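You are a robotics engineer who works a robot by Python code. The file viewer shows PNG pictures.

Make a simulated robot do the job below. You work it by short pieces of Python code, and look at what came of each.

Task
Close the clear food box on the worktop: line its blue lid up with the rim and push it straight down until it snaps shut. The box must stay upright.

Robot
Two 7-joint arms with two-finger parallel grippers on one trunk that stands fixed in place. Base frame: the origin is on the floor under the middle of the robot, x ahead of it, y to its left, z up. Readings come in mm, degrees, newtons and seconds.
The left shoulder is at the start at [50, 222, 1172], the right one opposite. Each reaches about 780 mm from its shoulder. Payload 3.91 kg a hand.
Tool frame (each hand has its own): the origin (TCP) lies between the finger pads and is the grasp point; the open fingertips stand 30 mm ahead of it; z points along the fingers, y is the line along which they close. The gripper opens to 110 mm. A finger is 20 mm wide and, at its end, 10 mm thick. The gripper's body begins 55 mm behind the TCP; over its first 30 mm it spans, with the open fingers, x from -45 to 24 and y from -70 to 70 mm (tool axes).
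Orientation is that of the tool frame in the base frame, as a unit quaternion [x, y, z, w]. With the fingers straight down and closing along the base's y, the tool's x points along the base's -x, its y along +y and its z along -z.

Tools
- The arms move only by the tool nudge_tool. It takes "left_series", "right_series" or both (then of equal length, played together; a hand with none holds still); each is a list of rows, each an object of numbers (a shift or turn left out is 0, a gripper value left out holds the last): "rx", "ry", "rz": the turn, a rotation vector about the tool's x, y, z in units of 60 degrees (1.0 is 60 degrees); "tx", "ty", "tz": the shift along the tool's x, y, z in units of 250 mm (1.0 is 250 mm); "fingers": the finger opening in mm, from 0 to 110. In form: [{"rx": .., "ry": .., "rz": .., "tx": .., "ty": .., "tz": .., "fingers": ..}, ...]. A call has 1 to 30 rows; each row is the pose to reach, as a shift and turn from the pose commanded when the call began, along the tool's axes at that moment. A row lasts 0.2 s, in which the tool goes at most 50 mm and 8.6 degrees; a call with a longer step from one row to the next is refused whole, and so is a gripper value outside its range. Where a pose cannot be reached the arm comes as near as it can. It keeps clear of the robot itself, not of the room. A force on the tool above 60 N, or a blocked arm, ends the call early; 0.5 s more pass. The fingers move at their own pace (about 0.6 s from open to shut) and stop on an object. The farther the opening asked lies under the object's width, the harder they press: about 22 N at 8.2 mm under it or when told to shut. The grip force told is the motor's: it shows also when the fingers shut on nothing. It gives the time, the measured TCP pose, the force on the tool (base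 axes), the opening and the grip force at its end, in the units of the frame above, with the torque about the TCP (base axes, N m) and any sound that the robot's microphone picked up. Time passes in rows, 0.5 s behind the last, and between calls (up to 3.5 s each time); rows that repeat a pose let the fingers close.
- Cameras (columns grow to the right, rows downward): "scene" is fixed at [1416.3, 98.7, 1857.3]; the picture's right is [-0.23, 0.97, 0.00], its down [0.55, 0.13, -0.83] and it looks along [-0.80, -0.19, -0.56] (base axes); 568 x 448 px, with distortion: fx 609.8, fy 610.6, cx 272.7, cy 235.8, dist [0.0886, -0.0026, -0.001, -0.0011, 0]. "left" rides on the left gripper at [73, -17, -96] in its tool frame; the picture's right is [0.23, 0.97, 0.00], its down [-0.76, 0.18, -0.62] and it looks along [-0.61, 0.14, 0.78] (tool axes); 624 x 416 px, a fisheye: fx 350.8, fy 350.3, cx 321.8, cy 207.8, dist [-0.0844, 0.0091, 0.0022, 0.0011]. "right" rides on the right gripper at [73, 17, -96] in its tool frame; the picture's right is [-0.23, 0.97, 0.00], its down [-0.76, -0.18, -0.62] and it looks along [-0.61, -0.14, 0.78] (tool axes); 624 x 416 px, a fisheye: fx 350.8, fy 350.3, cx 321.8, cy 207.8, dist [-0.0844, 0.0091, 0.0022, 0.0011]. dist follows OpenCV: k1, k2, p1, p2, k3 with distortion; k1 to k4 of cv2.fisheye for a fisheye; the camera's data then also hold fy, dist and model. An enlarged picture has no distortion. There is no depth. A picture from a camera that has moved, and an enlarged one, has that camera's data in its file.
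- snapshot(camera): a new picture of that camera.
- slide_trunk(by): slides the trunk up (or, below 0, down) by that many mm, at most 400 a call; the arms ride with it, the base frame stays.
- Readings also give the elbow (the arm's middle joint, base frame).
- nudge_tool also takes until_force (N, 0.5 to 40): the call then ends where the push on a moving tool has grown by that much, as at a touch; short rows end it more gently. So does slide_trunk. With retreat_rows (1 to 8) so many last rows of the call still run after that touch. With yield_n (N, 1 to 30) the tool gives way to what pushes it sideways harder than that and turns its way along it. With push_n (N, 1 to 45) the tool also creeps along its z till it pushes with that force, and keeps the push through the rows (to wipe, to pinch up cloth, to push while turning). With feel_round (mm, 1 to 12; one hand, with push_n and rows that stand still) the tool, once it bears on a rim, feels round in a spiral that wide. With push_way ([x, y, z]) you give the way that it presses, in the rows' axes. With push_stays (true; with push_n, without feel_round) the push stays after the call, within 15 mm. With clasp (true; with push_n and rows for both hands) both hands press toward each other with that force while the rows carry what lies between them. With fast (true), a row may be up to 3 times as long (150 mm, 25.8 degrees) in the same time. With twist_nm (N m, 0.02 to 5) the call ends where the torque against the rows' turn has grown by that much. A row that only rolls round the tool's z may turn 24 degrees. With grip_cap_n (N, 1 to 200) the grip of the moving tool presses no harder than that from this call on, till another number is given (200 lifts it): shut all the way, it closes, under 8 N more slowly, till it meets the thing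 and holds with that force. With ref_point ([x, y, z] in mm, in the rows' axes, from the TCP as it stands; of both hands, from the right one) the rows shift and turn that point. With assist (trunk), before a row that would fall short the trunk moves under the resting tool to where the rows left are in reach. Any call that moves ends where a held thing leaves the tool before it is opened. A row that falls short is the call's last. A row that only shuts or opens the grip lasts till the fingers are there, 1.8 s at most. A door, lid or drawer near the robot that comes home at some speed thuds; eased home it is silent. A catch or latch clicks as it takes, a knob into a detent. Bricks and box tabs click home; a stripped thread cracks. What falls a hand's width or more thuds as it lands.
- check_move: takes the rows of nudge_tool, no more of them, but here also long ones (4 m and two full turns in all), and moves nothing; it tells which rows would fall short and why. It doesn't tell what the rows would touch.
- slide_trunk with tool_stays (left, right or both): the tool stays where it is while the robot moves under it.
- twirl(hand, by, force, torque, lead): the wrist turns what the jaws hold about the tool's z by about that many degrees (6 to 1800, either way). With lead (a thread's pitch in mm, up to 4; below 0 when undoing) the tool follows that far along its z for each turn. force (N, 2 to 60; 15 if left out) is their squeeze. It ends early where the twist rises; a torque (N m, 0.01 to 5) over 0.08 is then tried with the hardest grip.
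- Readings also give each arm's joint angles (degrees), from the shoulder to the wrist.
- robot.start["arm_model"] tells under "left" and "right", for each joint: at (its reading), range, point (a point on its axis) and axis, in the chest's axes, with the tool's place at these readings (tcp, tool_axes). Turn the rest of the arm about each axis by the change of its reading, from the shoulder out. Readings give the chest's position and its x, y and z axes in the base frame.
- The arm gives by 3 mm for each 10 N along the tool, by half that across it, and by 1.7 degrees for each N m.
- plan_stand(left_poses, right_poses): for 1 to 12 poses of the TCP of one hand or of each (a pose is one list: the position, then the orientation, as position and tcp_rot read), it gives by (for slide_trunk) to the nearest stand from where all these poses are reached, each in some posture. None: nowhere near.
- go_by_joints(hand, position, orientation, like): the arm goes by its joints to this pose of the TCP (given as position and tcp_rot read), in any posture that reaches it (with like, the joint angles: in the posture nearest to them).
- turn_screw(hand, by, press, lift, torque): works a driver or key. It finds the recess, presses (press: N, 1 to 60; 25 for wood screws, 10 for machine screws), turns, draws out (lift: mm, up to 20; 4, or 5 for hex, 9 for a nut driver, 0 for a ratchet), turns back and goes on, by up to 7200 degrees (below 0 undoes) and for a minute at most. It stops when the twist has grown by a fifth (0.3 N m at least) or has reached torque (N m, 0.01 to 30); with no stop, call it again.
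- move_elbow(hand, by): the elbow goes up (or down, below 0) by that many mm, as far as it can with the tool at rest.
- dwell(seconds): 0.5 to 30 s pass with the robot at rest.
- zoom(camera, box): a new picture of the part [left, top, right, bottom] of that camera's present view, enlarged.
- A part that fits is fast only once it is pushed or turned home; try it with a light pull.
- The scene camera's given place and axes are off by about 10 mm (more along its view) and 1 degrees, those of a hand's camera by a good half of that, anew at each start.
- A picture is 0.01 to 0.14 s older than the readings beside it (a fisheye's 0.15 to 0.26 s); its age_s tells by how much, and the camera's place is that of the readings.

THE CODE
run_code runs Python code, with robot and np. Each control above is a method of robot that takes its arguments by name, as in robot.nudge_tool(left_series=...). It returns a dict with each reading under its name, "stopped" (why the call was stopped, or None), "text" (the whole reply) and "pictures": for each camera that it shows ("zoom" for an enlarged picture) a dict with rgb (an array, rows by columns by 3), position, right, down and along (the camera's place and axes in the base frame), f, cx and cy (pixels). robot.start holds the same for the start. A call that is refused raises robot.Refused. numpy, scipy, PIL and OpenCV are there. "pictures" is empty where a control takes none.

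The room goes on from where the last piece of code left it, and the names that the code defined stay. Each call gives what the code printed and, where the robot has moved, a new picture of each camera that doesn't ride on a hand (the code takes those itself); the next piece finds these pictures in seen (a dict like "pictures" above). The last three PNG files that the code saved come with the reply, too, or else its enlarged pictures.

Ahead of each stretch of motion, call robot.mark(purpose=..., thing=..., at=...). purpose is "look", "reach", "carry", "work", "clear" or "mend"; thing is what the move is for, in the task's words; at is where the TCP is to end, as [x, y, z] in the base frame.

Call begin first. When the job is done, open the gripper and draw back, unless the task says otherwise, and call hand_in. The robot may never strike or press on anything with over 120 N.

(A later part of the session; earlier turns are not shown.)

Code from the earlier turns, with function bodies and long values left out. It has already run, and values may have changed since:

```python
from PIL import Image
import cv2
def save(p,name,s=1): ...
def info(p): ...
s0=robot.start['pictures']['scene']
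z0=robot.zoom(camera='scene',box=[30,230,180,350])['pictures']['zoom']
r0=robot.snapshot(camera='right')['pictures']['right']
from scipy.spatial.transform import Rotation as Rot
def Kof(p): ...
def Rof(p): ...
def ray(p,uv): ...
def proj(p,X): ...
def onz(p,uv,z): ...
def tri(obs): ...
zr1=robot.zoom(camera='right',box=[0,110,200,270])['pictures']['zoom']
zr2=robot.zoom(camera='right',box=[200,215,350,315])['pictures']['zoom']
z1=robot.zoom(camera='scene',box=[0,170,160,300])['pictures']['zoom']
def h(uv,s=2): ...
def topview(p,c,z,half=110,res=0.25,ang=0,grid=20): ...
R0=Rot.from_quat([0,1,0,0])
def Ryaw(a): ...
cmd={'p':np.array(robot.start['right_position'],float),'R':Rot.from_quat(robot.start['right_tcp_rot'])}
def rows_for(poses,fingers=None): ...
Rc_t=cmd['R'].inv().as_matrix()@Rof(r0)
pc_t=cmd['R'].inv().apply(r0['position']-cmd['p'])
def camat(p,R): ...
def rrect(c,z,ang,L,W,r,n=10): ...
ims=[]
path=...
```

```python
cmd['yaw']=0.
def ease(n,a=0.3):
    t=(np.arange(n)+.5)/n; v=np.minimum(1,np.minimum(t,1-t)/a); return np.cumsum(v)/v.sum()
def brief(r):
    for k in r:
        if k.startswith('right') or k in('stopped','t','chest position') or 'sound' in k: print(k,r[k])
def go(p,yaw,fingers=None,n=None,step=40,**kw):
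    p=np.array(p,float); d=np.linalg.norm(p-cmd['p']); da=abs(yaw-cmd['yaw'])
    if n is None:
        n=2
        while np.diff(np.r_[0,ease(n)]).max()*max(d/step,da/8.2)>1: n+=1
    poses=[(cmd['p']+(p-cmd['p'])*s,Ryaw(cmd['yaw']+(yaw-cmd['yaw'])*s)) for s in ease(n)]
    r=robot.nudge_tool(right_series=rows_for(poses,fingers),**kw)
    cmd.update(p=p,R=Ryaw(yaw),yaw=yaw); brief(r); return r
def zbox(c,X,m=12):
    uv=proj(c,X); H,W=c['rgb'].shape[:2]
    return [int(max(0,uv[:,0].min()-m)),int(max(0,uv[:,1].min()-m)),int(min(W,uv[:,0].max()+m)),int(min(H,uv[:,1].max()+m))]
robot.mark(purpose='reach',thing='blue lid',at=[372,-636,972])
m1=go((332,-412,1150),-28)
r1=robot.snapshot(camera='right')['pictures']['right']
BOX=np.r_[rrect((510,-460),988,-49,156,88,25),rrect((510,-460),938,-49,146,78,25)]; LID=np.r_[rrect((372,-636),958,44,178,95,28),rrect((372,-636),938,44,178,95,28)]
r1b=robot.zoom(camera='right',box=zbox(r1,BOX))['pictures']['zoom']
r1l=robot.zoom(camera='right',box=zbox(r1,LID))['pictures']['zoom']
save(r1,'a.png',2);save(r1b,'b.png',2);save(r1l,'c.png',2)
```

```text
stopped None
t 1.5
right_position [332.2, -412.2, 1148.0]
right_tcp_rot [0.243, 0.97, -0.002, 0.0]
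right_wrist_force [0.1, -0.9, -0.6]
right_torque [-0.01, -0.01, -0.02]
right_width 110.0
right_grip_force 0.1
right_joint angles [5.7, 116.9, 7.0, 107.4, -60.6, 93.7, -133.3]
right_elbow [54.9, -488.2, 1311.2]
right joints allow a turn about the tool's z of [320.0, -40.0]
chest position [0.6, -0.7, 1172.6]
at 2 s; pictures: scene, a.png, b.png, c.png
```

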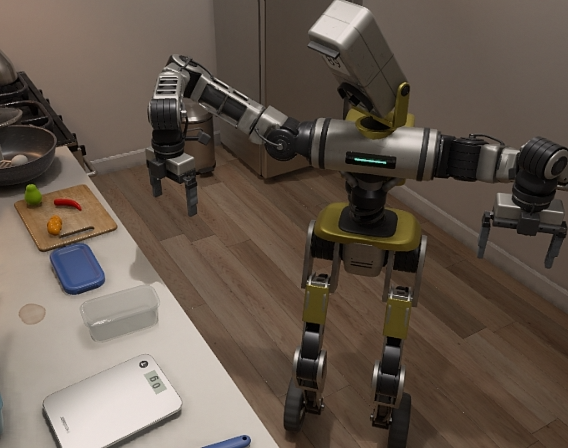

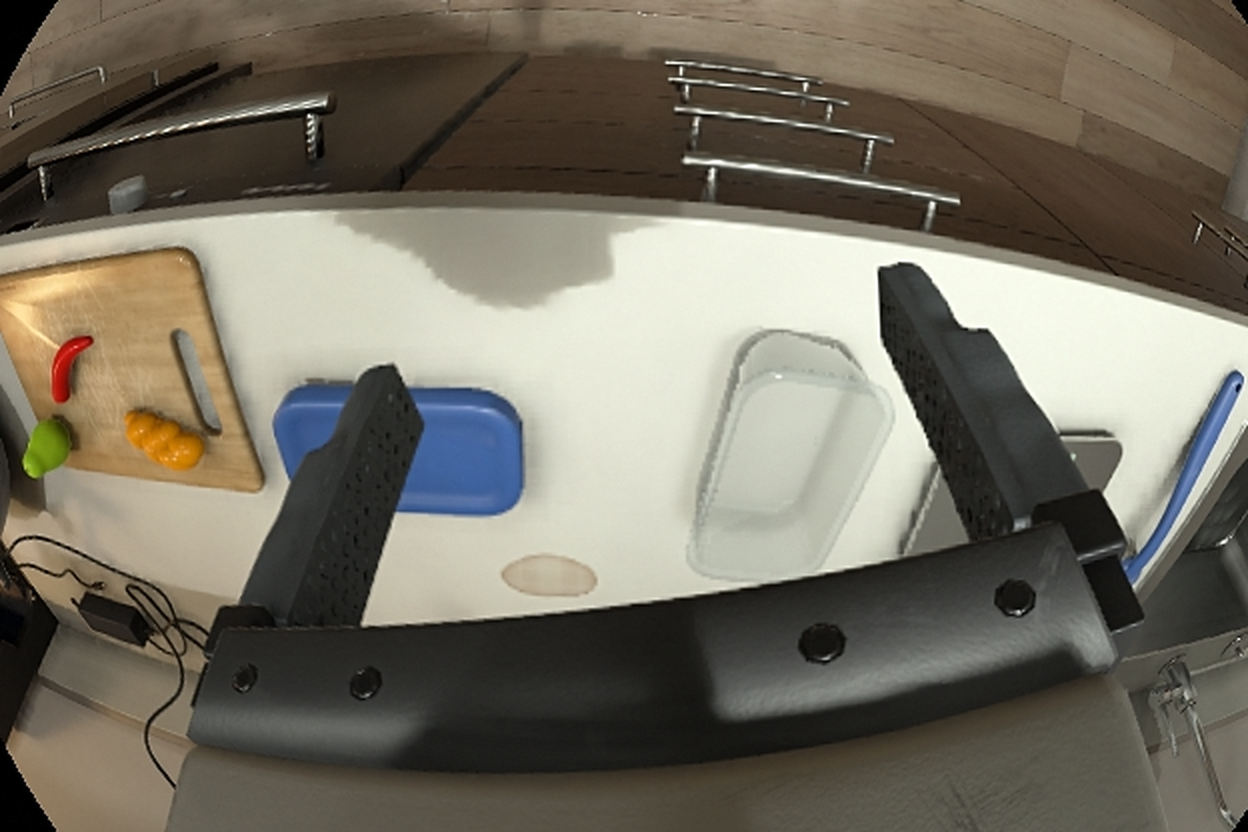

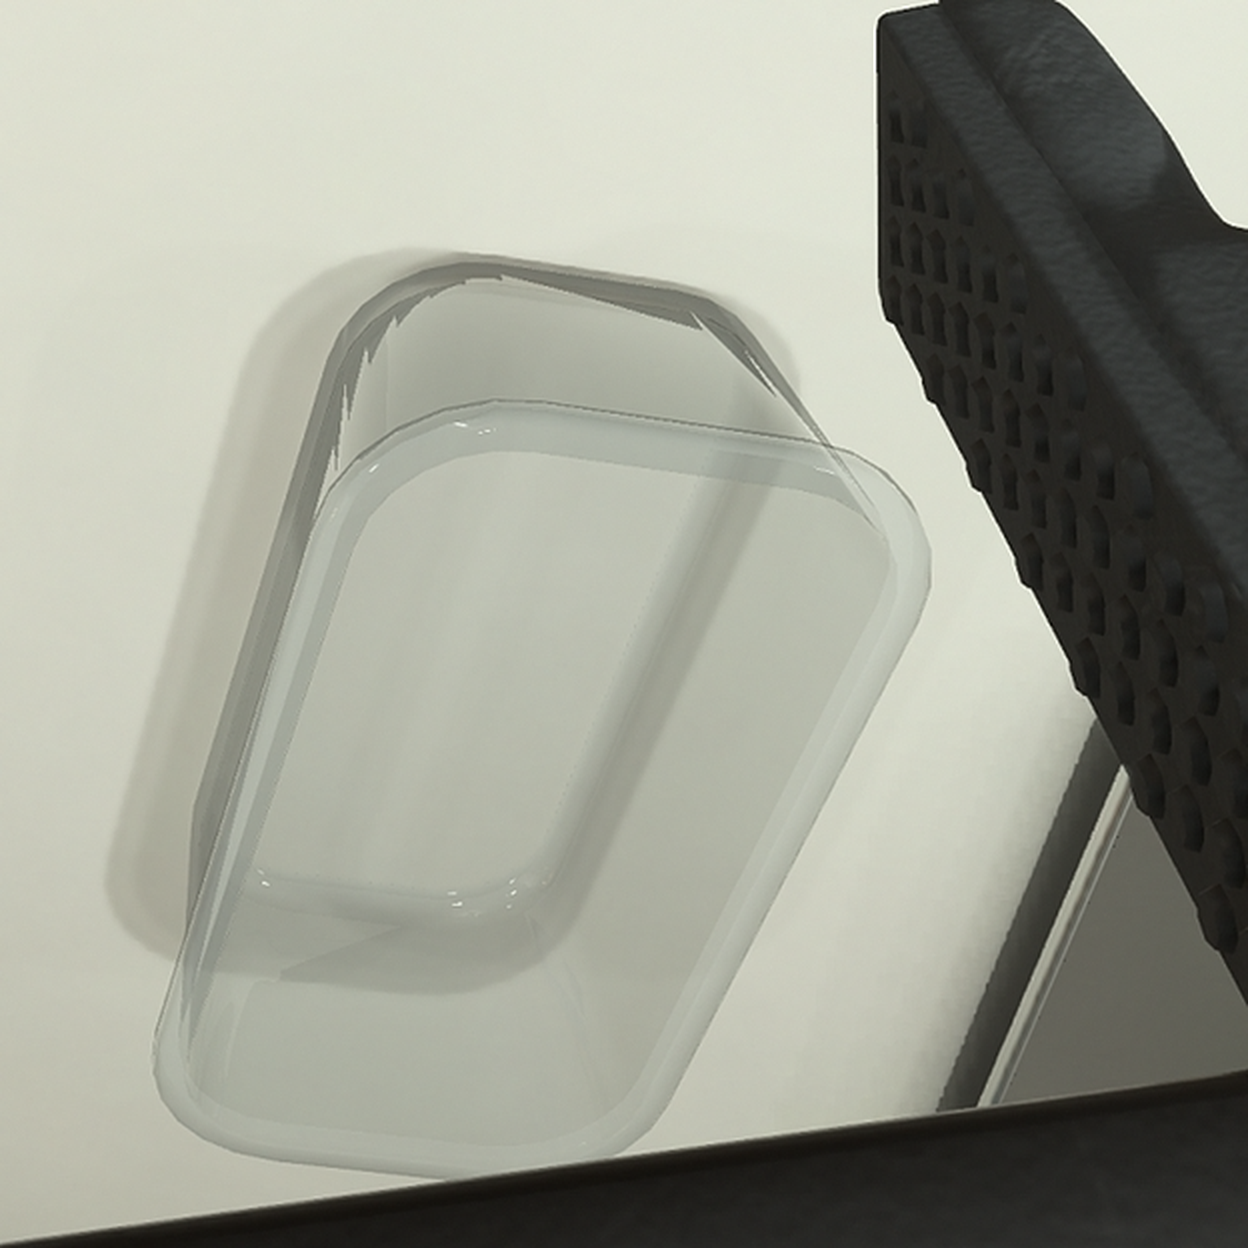

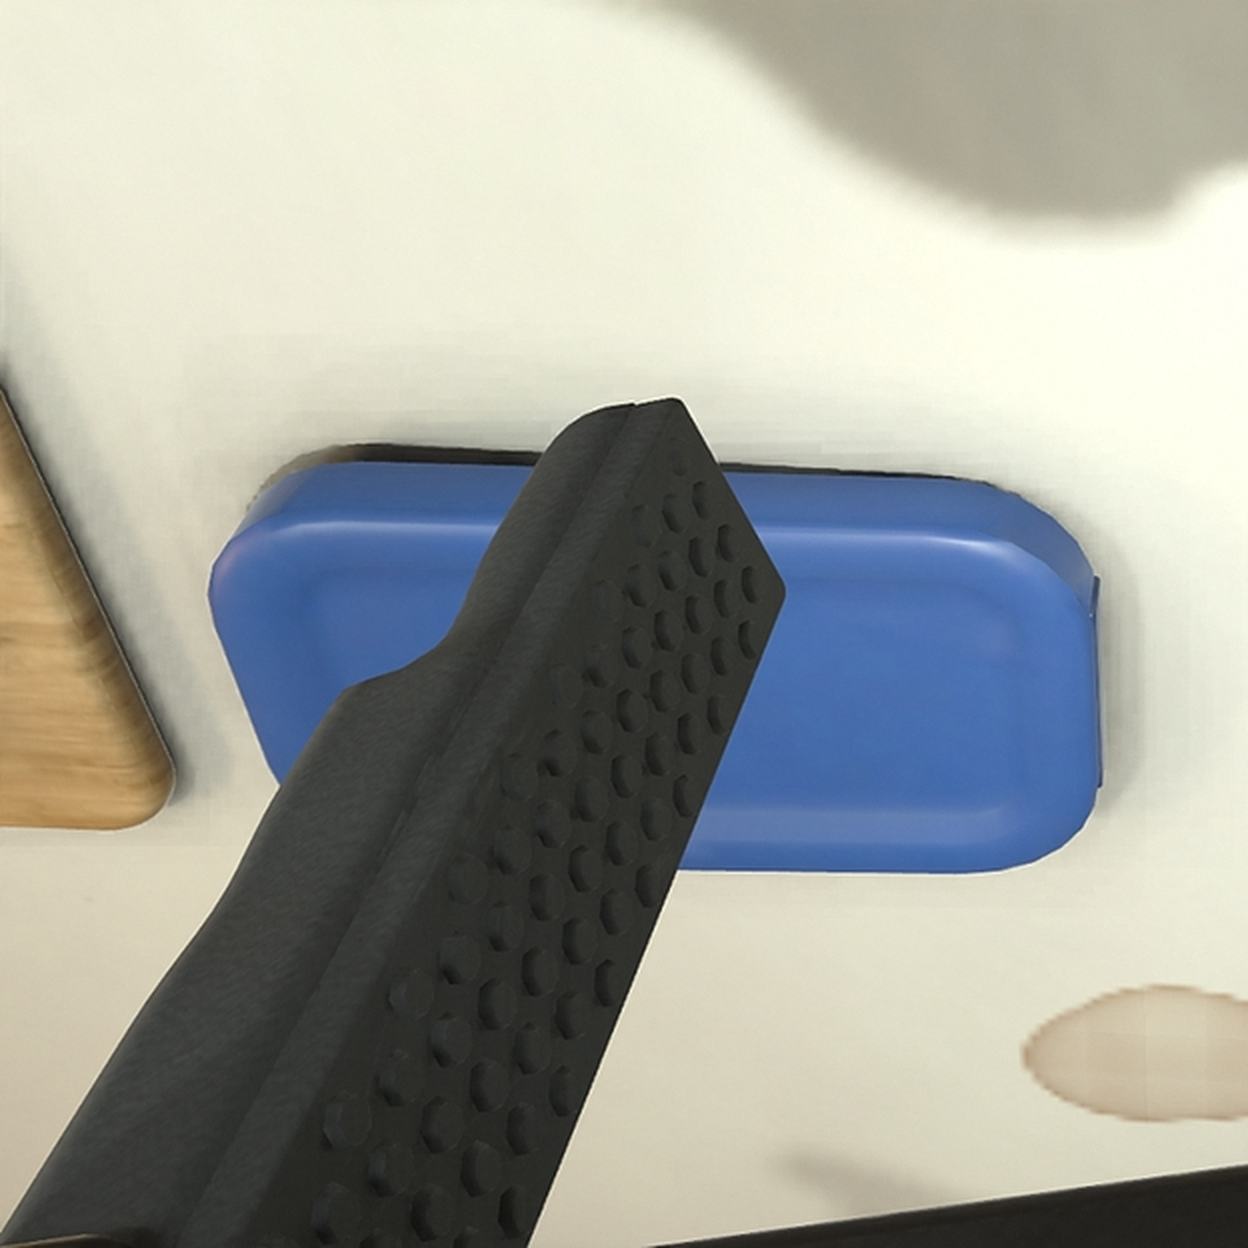

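```python
r1c=robot.zoom(camera='right',box=[10,115,150,255])['pictures']['zoom']
r1d=robot.zoom(camera='right',box=[140,100,500,330])['pictures']['zoom']
u=proj(s0,[m1['right_position']])[0]
s1f=robot.zoom(camera='scene',box=[int(u[0]-48),int(u[1]-38),int(u[0]+48),int(u[1]+38)])['pictures']['zoom']
s1b=robot.zoom(camera='scene',box=[72,275,168,351])['pictures']['zoom']
s1l=robot.zoom(camera='scene',box=[10,235,130,330])['pictures']['zoom']
save(r1c,'a.png',2);save(s1f,'b.png',2)
Image.fromarray(np.hstack([topview(r1b,(510,-460),985,ang=45,res=0.3),topview(r1l,(370,-635),950,ang=45,res=0.3)])).save('c.png')
```

```text
at 2 s; pictures: a.png, b.png, c.png
```

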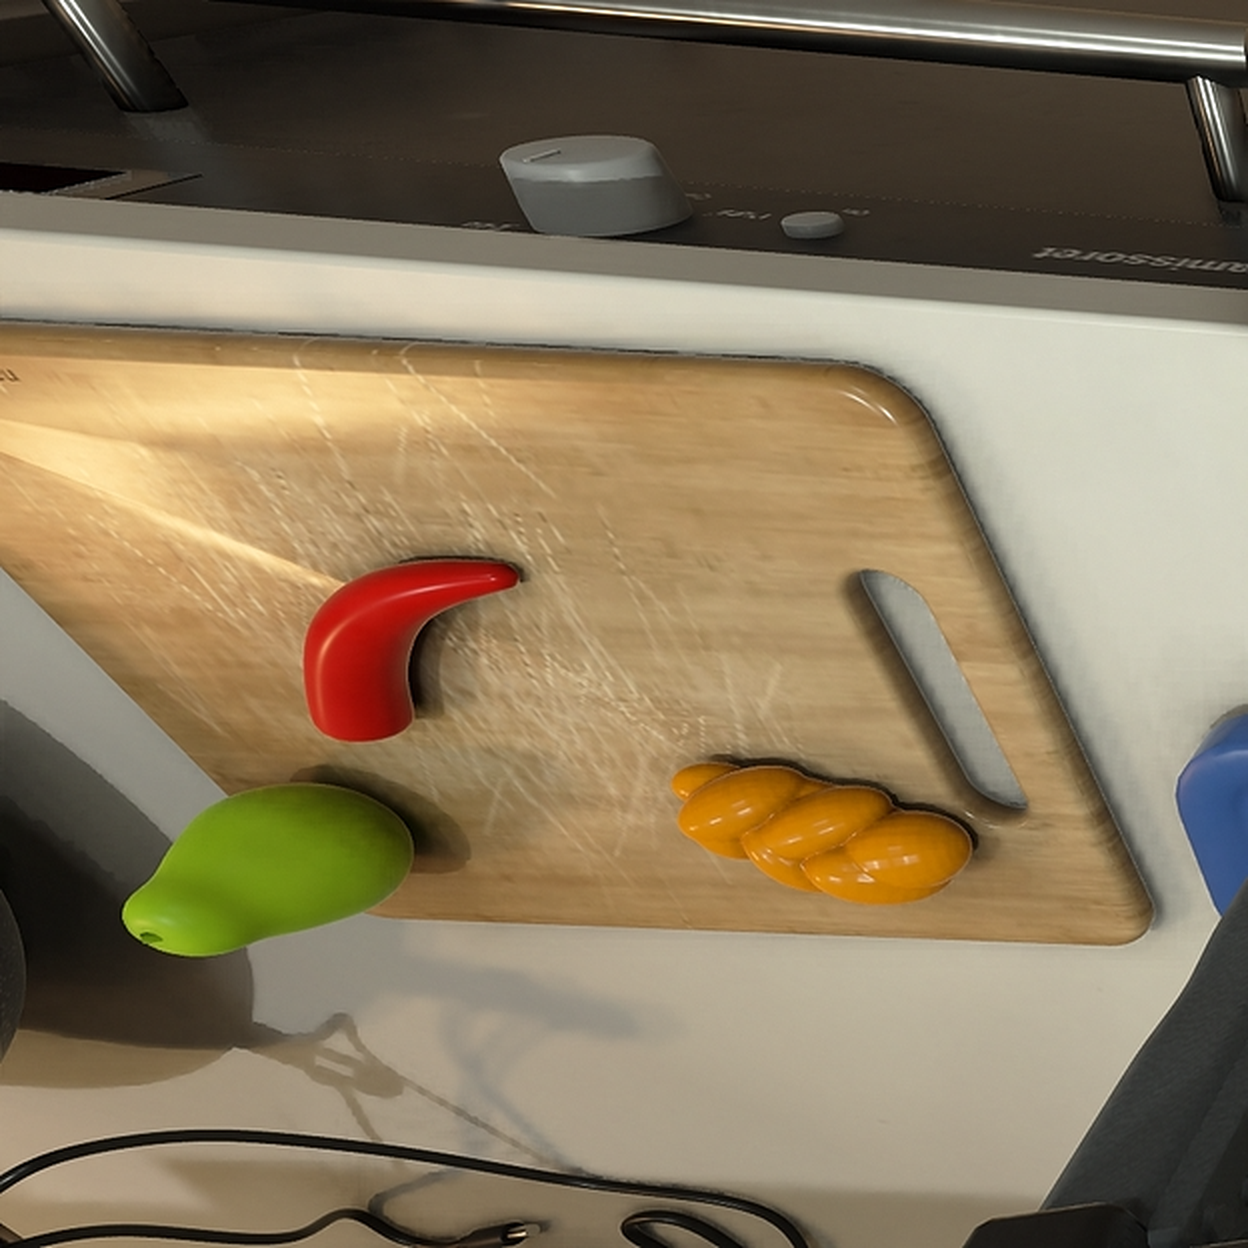

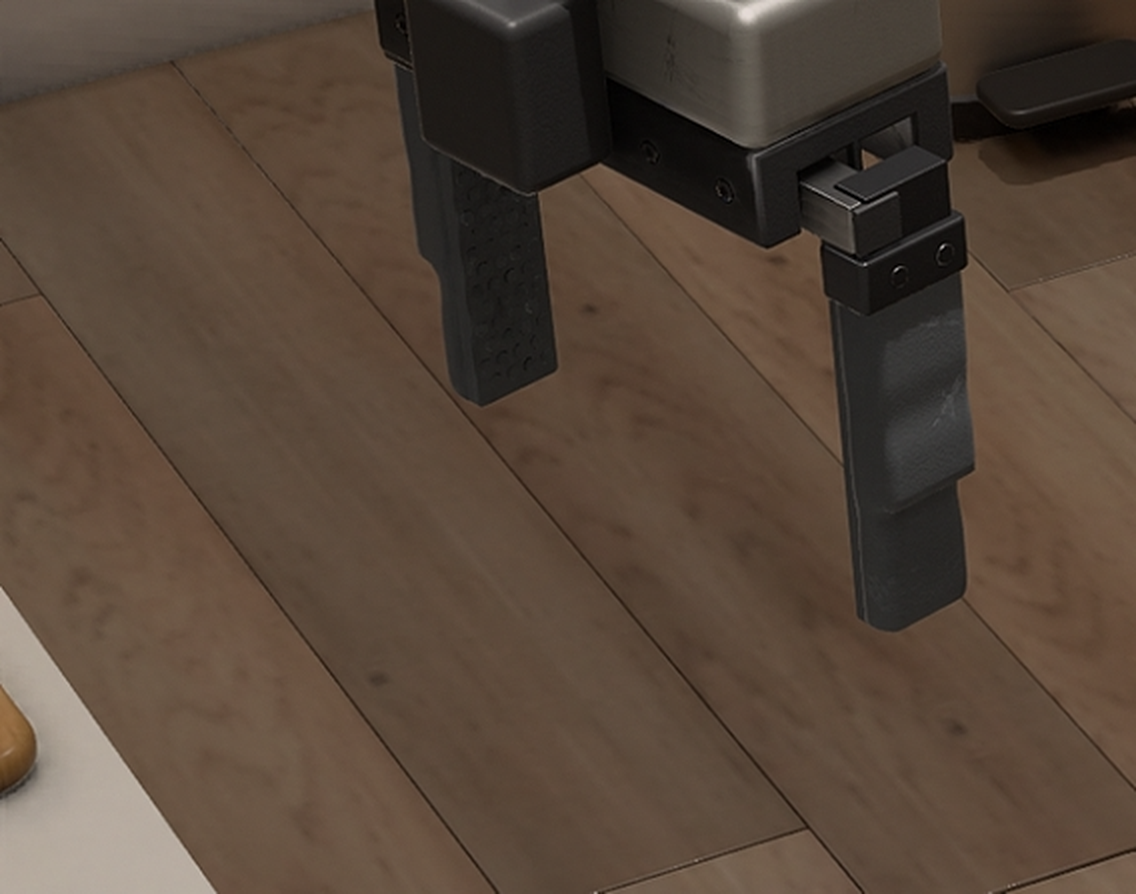

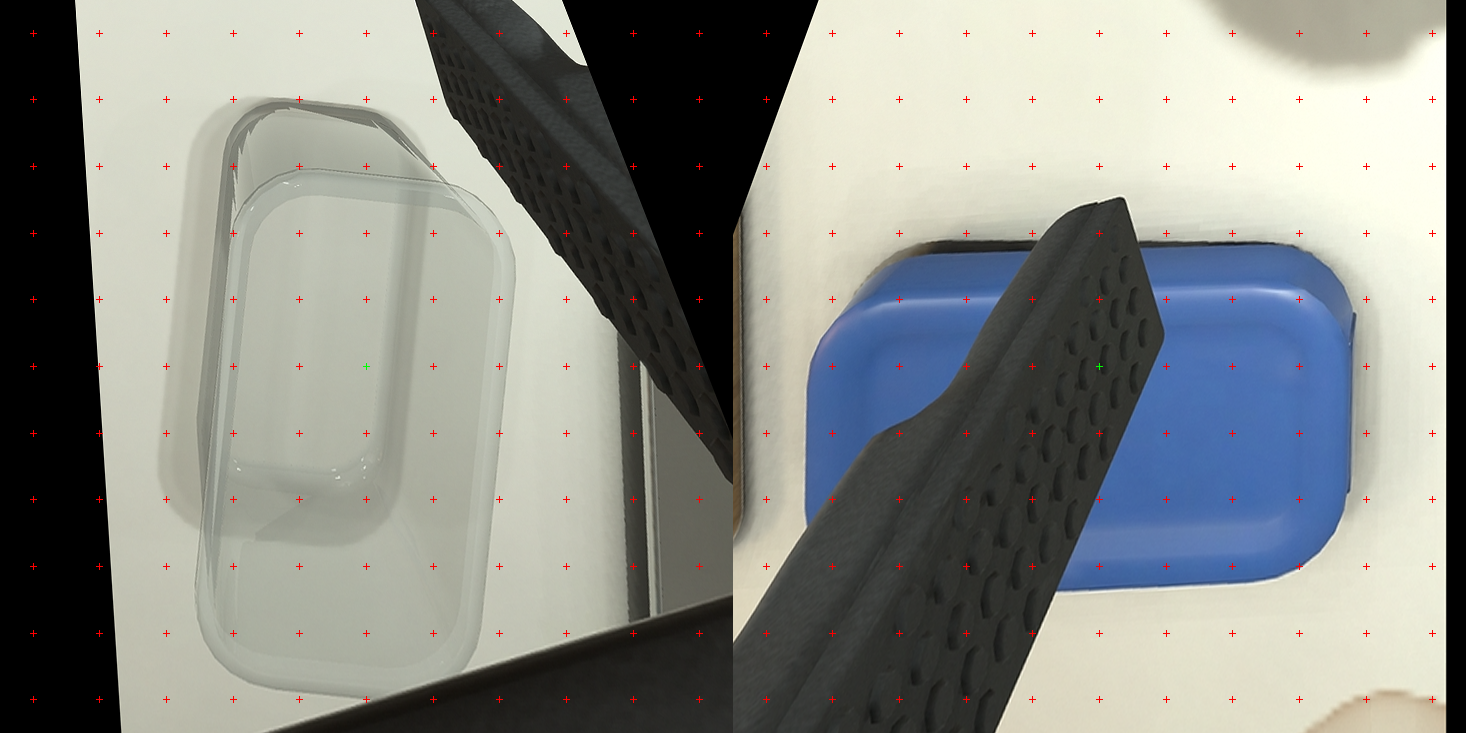

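```python
m2=go((356,-535,1125),-82)
r2=robot.snapshot(camera='right')['pictures']['right']
r2l=robot.zoom(camera='right',box=zbox(r2,LID))['pictures']['zoom']
r2b=robot.zoom(camera='right',box=zbox(r2,BOX))['pictures']['zoom']
u=proj(s0,[m2['right_position']])[0]
s2f=robot.zoom(camera='scene',box=[int(u[0]-48),int(u[1]-38),int(u[0]+48),int(u[1]+38)])['pictures']['zoom']
save(r2,'a.png',2);save(r2l,'b.png',2);save(r2b,'c.png',2)
```

```text
stopped None
t 3.8
right_position [356.7, -534.7, 1124.6]
right_tcp_rot [0.656, 0.755, 0.0, -0.001]
right_wrist_force [-0.4, 0.7, -0.3]
right_torque [0.04, 0.02, 0.02]
right_width 110.0
right_grip_force 0.1
right_joint angles [-1.2, 117.3, -2.2, 84.4, -62.4, 89.6, -103.9]
right_elbow [74.6, -483.9, 1306.4]
right joints allow a turn about the tool's z of [300.0, -70.0]
chest position [0.6, -0.8, 1172.6]
at 4 s; pictures: scene, a.png, b.png, c.png
```

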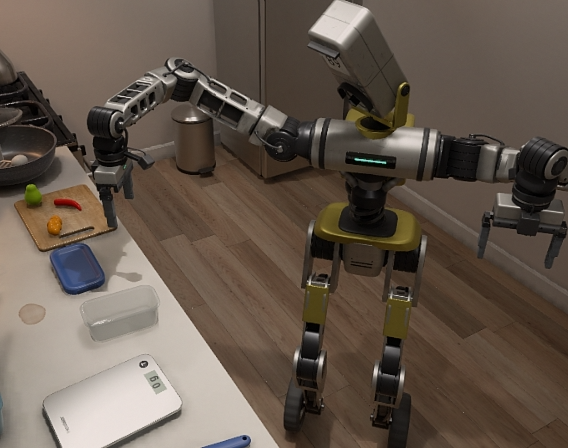

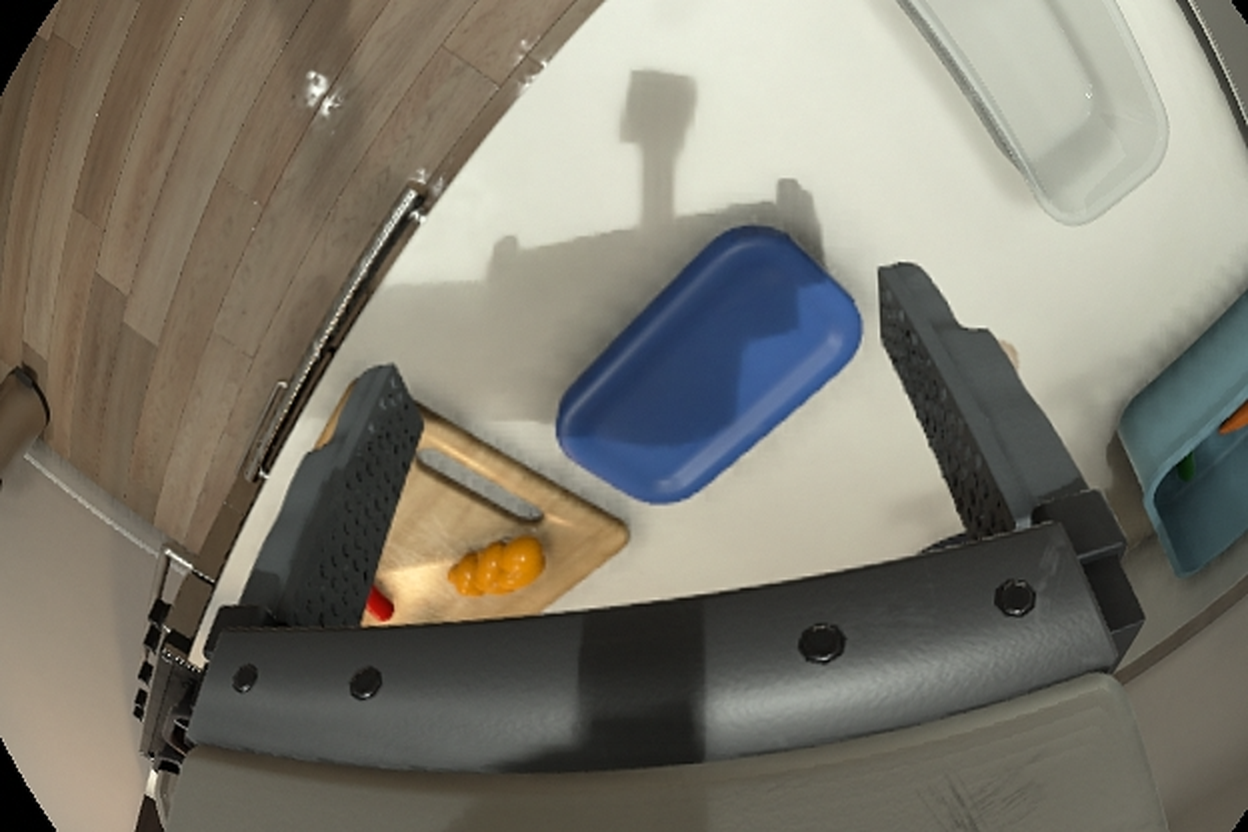

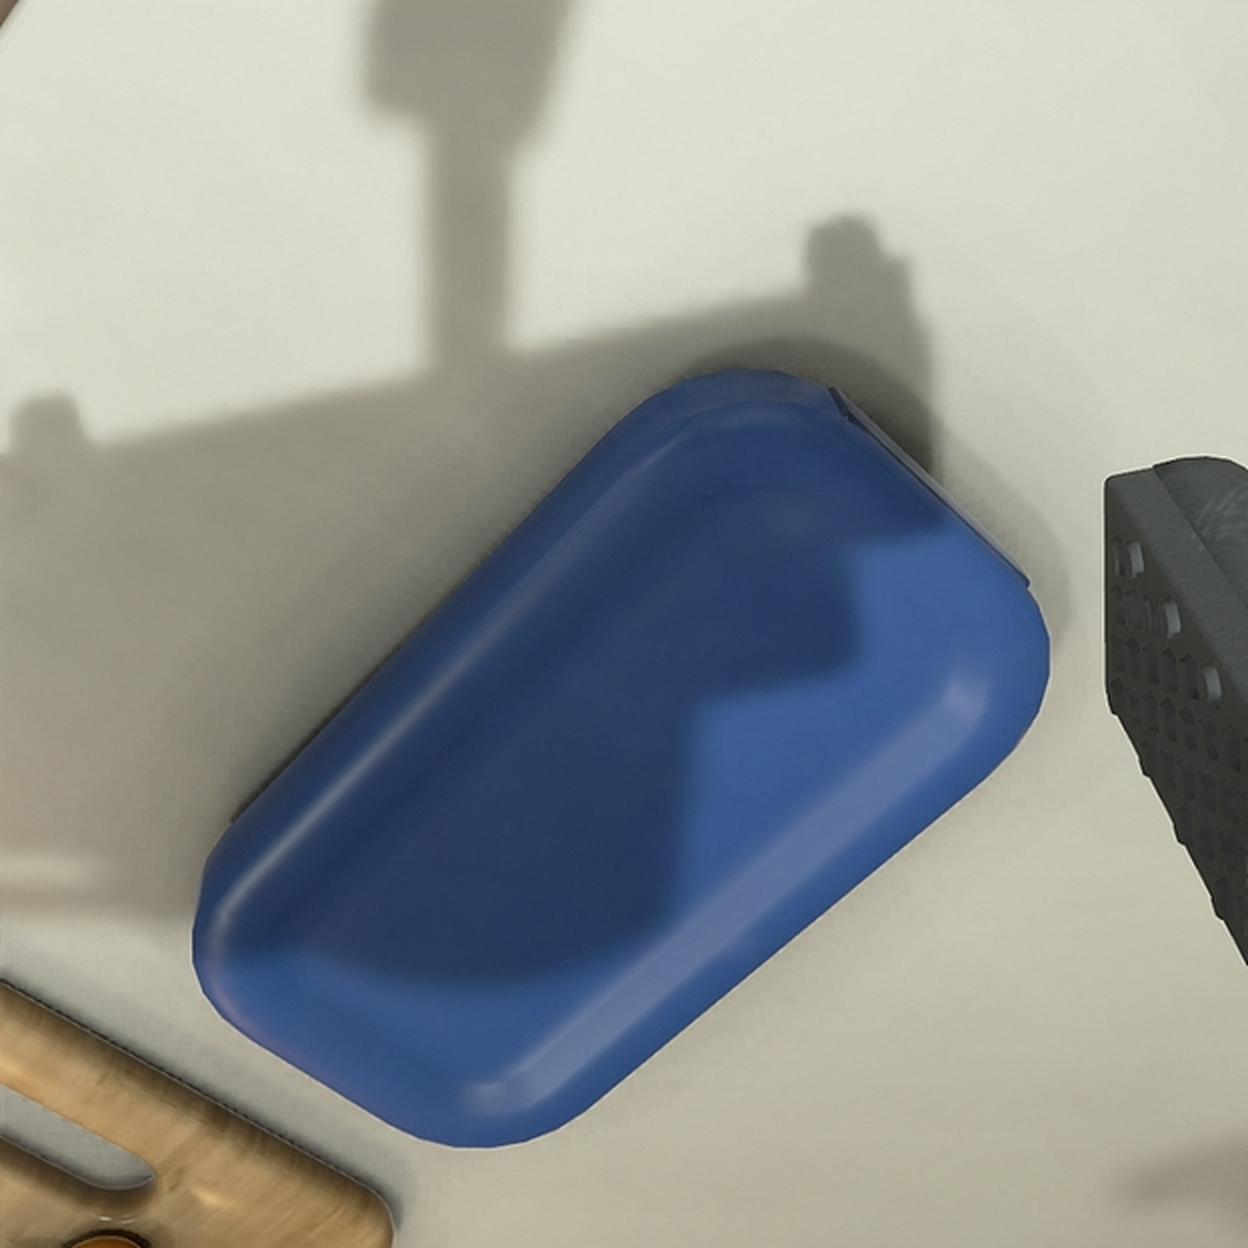

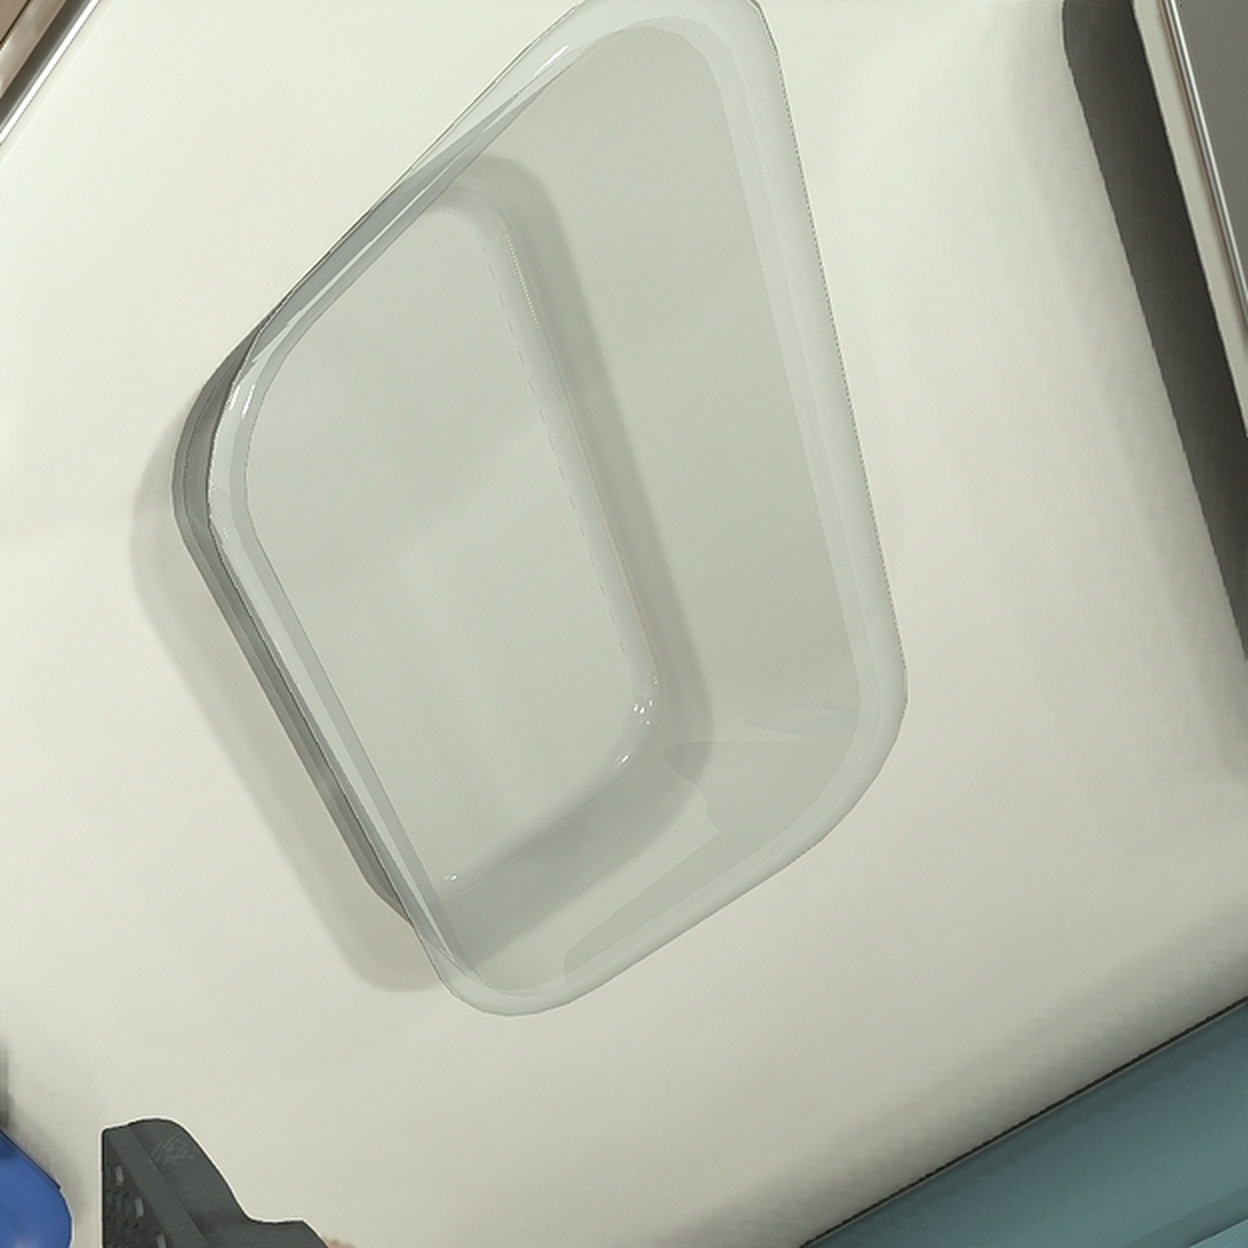

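```python
r2c=robot.zoom(camera='right',box=[160,170,330,320])['pictures']['zoom']
r2e=robot.zoom(camera='right',box=[130,0,330,200])['pictures']['zoom']
fA=robot.zoom(camera='right',box=[165,170,225,230])['pictures']['zoom']
fB=robot.zoom(camera='right',box=[425,120,485,180])['pictures']['zoom']
s2f=robot.zoom(camera='scene',box=[70,165,166,241])['pictures']['zoom']
for p in (r2,r2l,r2b,r2c,fA,fB): print(p['position'],p['f'],p['cx'],p['cy'],p['rgb'].shape)
Image.fromarray(np.clip(255*(np.hstack([fA['rgb'],fB['rgb']])/255.)**0.6,0,255).astype(np.uint8)).save('a.png')
save(r2c,'b.png',2);save(s2f,'c.png',2)
```

```text
[ 364.  -459.9 1220.6] 350.8 321.8 207.8 (416, 624, 3)
[ 364.  -459.9 1220.6] 945.0 214.3 452.6 (624, 624, 3)
[ 364.  -459.9 1220.6] 518.6 -134.8 682.2 (624, 624, 3)
[ 364.  -459.9 1220.6] 1115.6 596.4 171.3 (624, 624, 3)
[ 364.  -459.9 1220.6] 2327.8 1215.6 369.5 (624, 624, 3)
[ 364.  -459.9 1220.6] 2327.8 -660.6 739.8 (624, 624, 3)
at 4 s; pictures: a.png, b.png, c.png
```

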